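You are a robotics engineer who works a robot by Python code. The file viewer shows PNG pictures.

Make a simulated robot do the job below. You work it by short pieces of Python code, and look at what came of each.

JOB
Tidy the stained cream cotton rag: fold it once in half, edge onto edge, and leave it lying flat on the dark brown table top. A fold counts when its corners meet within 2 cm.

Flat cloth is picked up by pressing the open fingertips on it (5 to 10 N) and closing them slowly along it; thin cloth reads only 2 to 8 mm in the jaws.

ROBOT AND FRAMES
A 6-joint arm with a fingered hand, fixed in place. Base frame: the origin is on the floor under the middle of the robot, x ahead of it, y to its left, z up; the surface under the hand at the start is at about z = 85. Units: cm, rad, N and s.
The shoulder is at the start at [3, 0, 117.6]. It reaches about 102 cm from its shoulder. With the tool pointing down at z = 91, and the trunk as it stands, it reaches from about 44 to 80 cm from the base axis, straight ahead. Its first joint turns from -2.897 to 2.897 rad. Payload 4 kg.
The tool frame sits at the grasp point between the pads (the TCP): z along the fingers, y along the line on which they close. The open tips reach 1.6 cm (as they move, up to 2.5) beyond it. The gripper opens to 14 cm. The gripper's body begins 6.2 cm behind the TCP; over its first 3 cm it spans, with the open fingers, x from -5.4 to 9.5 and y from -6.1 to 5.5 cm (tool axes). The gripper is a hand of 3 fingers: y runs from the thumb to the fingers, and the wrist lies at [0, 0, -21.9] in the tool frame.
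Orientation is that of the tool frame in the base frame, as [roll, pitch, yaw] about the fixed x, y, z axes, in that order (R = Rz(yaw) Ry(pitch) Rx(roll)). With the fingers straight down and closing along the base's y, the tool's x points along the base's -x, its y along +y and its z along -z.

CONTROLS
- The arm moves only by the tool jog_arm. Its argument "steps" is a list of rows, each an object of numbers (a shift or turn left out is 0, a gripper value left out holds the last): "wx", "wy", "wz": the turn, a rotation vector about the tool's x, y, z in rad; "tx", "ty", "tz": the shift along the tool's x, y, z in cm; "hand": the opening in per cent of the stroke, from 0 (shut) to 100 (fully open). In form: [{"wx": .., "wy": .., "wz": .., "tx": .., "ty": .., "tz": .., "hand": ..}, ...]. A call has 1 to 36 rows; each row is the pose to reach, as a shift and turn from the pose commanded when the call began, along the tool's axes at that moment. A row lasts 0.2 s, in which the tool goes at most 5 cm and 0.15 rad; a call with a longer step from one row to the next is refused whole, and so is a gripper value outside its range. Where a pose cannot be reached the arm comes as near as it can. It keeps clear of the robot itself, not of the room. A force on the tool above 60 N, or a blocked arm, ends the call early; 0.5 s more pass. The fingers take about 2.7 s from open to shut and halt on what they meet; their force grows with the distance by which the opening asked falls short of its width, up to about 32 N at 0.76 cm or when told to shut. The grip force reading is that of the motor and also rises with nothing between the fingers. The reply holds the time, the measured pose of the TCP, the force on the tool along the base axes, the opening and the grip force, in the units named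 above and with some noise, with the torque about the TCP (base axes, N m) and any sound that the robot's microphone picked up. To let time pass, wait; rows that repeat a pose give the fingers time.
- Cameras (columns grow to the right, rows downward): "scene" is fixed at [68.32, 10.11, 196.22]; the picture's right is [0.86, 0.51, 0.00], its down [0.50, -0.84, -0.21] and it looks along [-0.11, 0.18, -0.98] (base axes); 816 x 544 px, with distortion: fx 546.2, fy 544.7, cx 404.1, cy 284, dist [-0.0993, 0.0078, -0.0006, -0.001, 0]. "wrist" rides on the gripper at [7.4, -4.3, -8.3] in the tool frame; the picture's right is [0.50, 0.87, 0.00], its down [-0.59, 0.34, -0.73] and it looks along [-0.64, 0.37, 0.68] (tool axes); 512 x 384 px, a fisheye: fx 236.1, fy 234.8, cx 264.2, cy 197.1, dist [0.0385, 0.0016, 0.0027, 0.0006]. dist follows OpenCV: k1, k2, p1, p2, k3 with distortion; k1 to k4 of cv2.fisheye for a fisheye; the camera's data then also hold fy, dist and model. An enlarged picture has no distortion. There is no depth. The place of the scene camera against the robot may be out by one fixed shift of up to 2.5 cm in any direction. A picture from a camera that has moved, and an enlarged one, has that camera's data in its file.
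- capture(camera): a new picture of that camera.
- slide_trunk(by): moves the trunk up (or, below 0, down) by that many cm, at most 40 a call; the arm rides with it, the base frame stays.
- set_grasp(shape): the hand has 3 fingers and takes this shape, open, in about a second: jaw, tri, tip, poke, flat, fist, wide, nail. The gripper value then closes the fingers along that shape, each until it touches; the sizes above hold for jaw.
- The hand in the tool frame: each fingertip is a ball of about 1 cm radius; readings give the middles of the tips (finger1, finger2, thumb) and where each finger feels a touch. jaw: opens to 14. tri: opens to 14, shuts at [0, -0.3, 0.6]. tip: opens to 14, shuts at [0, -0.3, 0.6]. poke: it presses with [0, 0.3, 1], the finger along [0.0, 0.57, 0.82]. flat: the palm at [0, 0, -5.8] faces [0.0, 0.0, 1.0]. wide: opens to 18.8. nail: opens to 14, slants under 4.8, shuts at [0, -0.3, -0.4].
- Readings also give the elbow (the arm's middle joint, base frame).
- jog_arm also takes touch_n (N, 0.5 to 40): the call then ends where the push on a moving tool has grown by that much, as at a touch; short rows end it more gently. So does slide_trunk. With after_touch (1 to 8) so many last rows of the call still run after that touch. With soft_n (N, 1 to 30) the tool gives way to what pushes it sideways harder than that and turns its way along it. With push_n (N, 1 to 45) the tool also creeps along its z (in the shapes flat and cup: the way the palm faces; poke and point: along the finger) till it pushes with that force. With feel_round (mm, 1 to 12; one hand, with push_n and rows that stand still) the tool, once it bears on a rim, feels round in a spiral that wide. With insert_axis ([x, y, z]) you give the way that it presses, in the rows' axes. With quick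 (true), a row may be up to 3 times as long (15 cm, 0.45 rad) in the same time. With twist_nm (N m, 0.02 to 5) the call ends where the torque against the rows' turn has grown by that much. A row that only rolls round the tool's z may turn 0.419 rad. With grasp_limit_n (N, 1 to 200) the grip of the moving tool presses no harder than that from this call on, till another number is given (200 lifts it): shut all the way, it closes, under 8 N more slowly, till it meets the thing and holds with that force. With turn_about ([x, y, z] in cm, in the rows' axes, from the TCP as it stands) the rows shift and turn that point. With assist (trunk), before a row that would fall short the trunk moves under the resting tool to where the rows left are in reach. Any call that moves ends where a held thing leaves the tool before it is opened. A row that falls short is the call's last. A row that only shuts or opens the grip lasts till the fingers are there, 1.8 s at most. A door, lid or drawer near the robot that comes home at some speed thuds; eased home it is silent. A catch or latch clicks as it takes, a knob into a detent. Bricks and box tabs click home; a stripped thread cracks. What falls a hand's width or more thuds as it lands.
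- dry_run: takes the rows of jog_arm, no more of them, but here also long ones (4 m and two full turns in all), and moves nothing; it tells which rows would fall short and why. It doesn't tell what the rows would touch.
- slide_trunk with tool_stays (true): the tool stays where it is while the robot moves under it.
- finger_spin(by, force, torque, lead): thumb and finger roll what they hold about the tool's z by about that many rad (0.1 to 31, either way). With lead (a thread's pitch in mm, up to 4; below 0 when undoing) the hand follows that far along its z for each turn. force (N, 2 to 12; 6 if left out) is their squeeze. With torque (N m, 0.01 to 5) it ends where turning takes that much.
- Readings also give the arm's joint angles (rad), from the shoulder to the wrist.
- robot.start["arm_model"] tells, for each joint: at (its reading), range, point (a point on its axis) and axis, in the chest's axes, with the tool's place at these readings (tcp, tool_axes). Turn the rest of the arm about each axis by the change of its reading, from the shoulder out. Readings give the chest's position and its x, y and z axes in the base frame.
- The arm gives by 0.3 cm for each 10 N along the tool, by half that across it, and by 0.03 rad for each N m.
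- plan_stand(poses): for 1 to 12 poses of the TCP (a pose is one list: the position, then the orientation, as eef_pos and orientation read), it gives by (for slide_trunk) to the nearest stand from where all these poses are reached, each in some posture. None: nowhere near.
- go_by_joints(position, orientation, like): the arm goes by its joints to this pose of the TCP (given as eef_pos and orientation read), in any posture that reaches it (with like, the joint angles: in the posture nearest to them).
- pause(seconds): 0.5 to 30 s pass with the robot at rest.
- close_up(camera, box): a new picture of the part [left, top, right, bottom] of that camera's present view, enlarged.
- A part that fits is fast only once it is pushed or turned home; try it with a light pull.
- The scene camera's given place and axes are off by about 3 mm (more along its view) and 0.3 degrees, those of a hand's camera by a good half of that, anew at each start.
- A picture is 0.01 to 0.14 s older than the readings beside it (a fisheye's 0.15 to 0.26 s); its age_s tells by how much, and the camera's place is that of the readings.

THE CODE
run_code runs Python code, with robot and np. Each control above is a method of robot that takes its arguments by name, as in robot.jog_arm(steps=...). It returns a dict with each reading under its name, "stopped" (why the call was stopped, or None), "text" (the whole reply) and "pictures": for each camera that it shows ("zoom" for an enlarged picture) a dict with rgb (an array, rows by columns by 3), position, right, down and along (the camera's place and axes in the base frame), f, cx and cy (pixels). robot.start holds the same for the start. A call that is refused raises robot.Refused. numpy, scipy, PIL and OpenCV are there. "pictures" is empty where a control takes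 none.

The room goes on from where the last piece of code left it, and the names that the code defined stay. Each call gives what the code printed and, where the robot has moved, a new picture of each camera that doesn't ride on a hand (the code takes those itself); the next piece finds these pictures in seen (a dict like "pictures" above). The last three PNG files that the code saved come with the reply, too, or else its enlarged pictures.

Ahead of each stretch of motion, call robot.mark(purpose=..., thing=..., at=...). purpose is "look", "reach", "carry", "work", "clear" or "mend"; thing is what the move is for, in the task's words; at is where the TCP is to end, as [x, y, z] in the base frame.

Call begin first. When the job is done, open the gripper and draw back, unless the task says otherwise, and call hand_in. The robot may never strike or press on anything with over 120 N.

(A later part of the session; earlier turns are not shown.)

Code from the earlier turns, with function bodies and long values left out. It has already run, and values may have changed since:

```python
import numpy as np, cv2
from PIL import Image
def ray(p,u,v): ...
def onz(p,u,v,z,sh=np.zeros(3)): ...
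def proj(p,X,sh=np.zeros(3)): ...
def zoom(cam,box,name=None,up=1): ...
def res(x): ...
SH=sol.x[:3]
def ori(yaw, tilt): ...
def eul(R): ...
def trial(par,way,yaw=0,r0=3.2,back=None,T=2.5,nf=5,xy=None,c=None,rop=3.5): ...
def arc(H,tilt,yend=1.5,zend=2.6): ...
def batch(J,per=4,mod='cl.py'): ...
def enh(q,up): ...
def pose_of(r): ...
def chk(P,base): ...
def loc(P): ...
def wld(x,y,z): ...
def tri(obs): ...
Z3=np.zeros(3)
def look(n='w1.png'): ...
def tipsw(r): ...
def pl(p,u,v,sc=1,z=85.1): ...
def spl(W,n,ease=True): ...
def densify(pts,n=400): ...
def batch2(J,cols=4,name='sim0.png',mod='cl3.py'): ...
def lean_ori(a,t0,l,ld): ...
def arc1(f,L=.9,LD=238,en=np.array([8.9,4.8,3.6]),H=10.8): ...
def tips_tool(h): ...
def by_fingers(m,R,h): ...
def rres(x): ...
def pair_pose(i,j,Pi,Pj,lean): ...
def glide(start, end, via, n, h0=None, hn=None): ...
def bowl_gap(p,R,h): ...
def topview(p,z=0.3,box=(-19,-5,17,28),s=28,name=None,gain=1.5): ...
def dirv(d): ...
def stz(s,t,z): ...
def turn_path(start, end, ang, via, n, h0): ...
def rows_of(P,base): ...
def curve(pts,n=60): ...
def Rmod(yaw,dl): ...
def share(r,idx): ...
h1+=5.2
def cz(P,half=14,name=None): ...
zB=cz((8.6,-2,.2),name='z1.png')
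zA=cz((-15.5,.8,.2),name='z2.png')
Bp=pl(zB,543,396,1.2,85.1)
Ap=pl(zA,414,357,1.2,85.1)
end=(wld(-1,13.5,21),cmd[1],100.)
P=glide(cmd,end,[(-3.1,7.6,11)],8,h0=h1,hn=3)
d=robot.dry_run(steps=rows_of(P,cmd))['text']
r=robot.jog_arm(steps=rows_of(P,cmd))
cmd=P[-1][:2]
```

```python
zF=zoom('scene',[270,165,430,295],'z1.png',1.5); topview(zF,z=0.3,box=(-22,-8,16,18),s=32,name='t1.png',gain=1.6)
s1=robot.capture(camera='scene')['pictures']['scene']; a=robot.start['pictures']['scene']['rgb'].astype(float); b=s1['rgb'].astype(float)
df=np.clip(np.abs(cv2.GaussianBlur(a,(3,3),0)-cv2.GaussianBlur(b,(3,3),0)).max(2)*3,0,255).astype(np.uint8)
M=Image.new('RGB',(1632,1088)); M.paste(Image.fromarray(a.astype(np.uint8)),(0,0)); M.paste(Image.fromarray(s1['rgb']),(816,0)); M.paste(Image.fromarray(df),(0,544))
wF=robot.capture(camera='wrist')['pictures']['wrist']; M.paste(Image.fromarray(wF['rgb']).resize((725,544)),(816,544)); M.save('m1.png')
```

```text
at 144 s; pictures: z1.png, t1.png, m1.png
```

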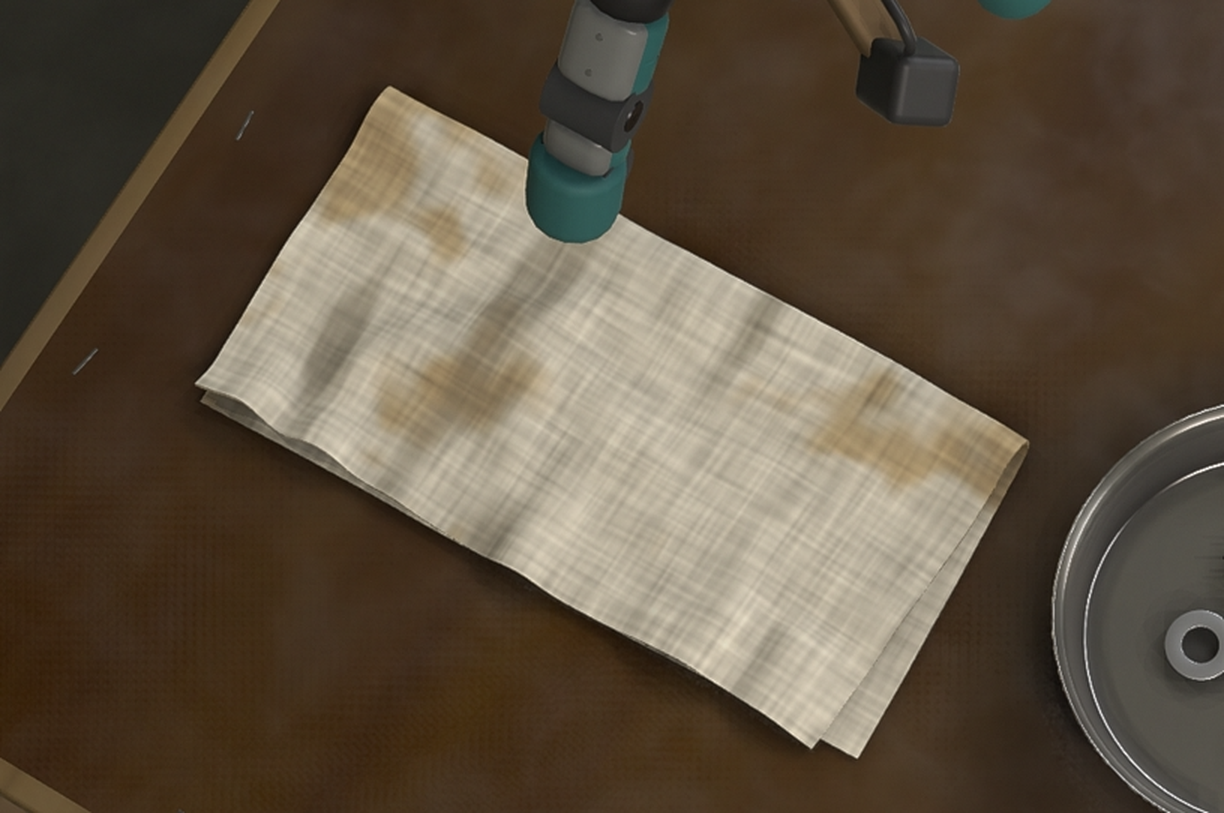

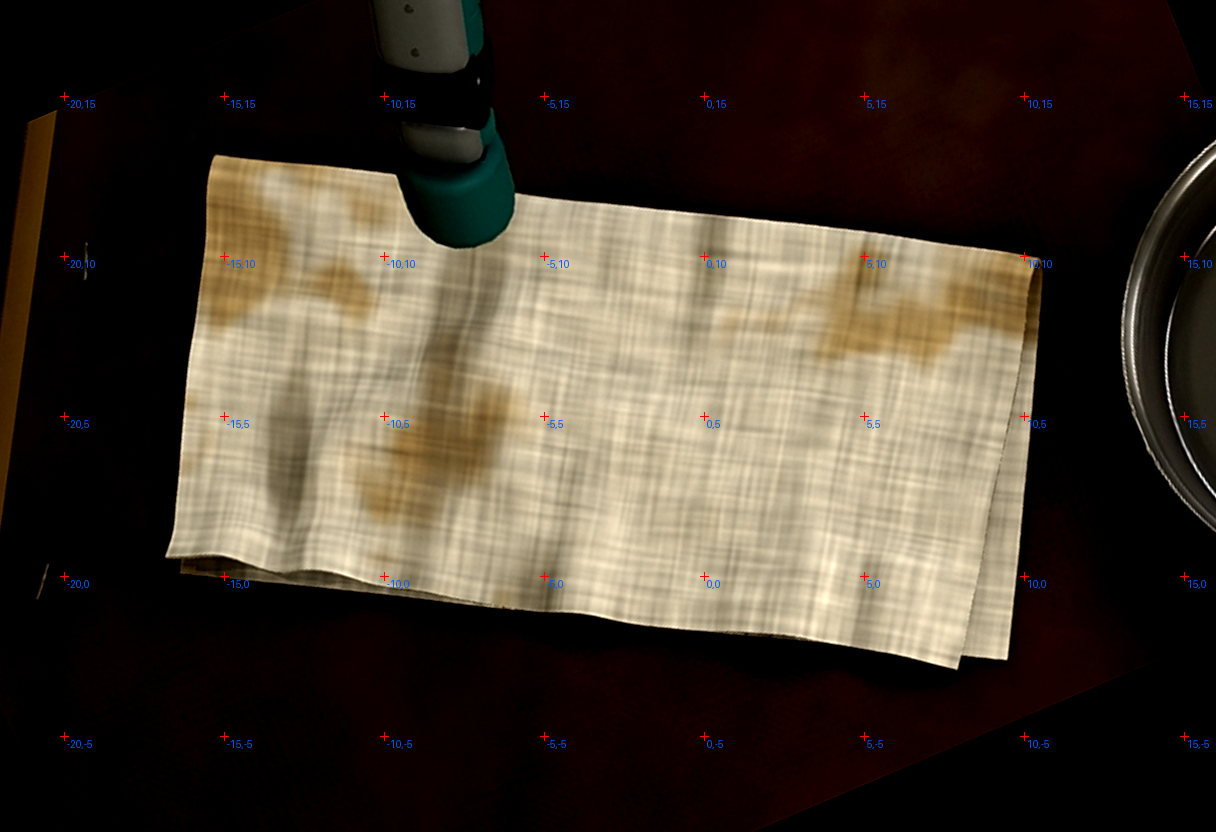

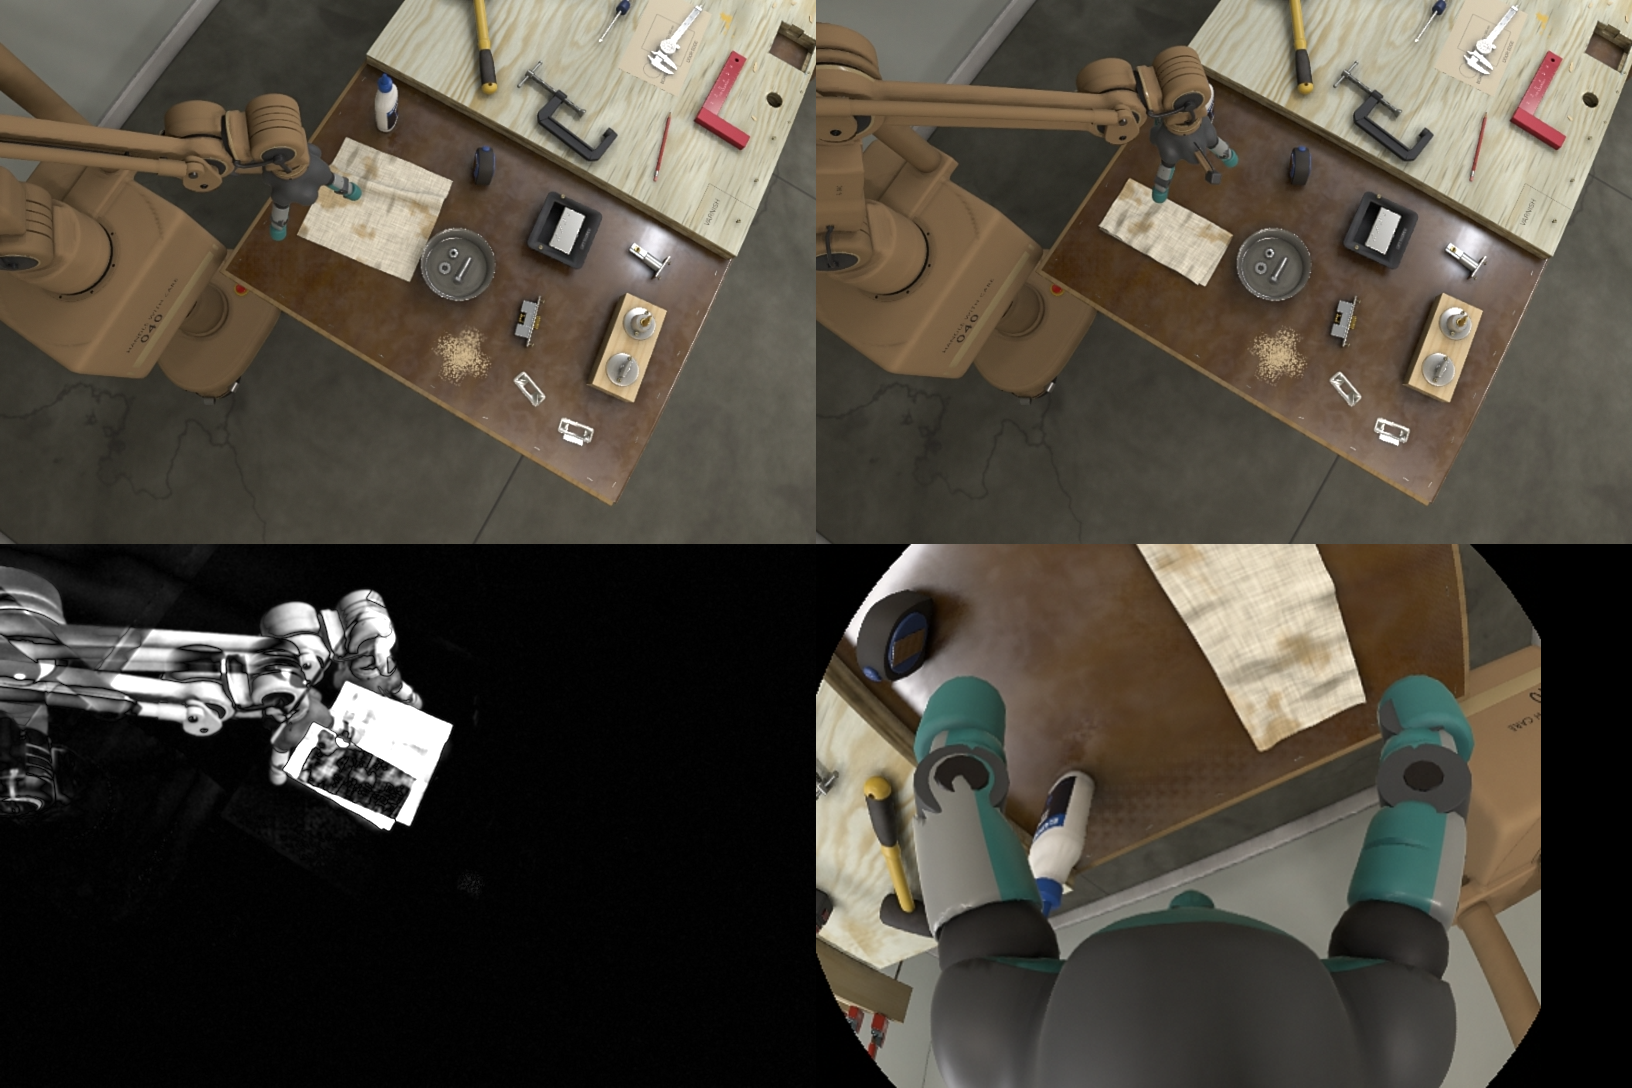

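```python
Bp=pl(zF,858,757,1.5,85.1); Cp=pl(zF,812,748,1.5,85.2); Ap=pl(zF,200,402,1.5,85.1)
uv=np.array([(1365-816)/725*512,(702-544)/544*384]); X,e=tri([(zF,np.array([195,383])/1.5,SH),(wF,uv,Z3)])
print('C-B',np.linalg.norm(Cp-Bp).round(2),'D',loc(X).round(2),e,'D-A',np.linalg.norm(loc(X)-Ap).round(2))
print('bottle foot',pl(wF,(1078-816)/725*512,(772-544)/544*384,1,85.0).round(1))
```

```text
C-B 1.58 D [-16.59   0.44   0.63] [2.980347705061441, 1.0189055656982575] D-A 0.65
bottle foot [-4.6 29.6 -0. ]
at 144 s; pictures: none, as the robot has not moved
```

Request:
hand_in()

```text
Handed in.
```

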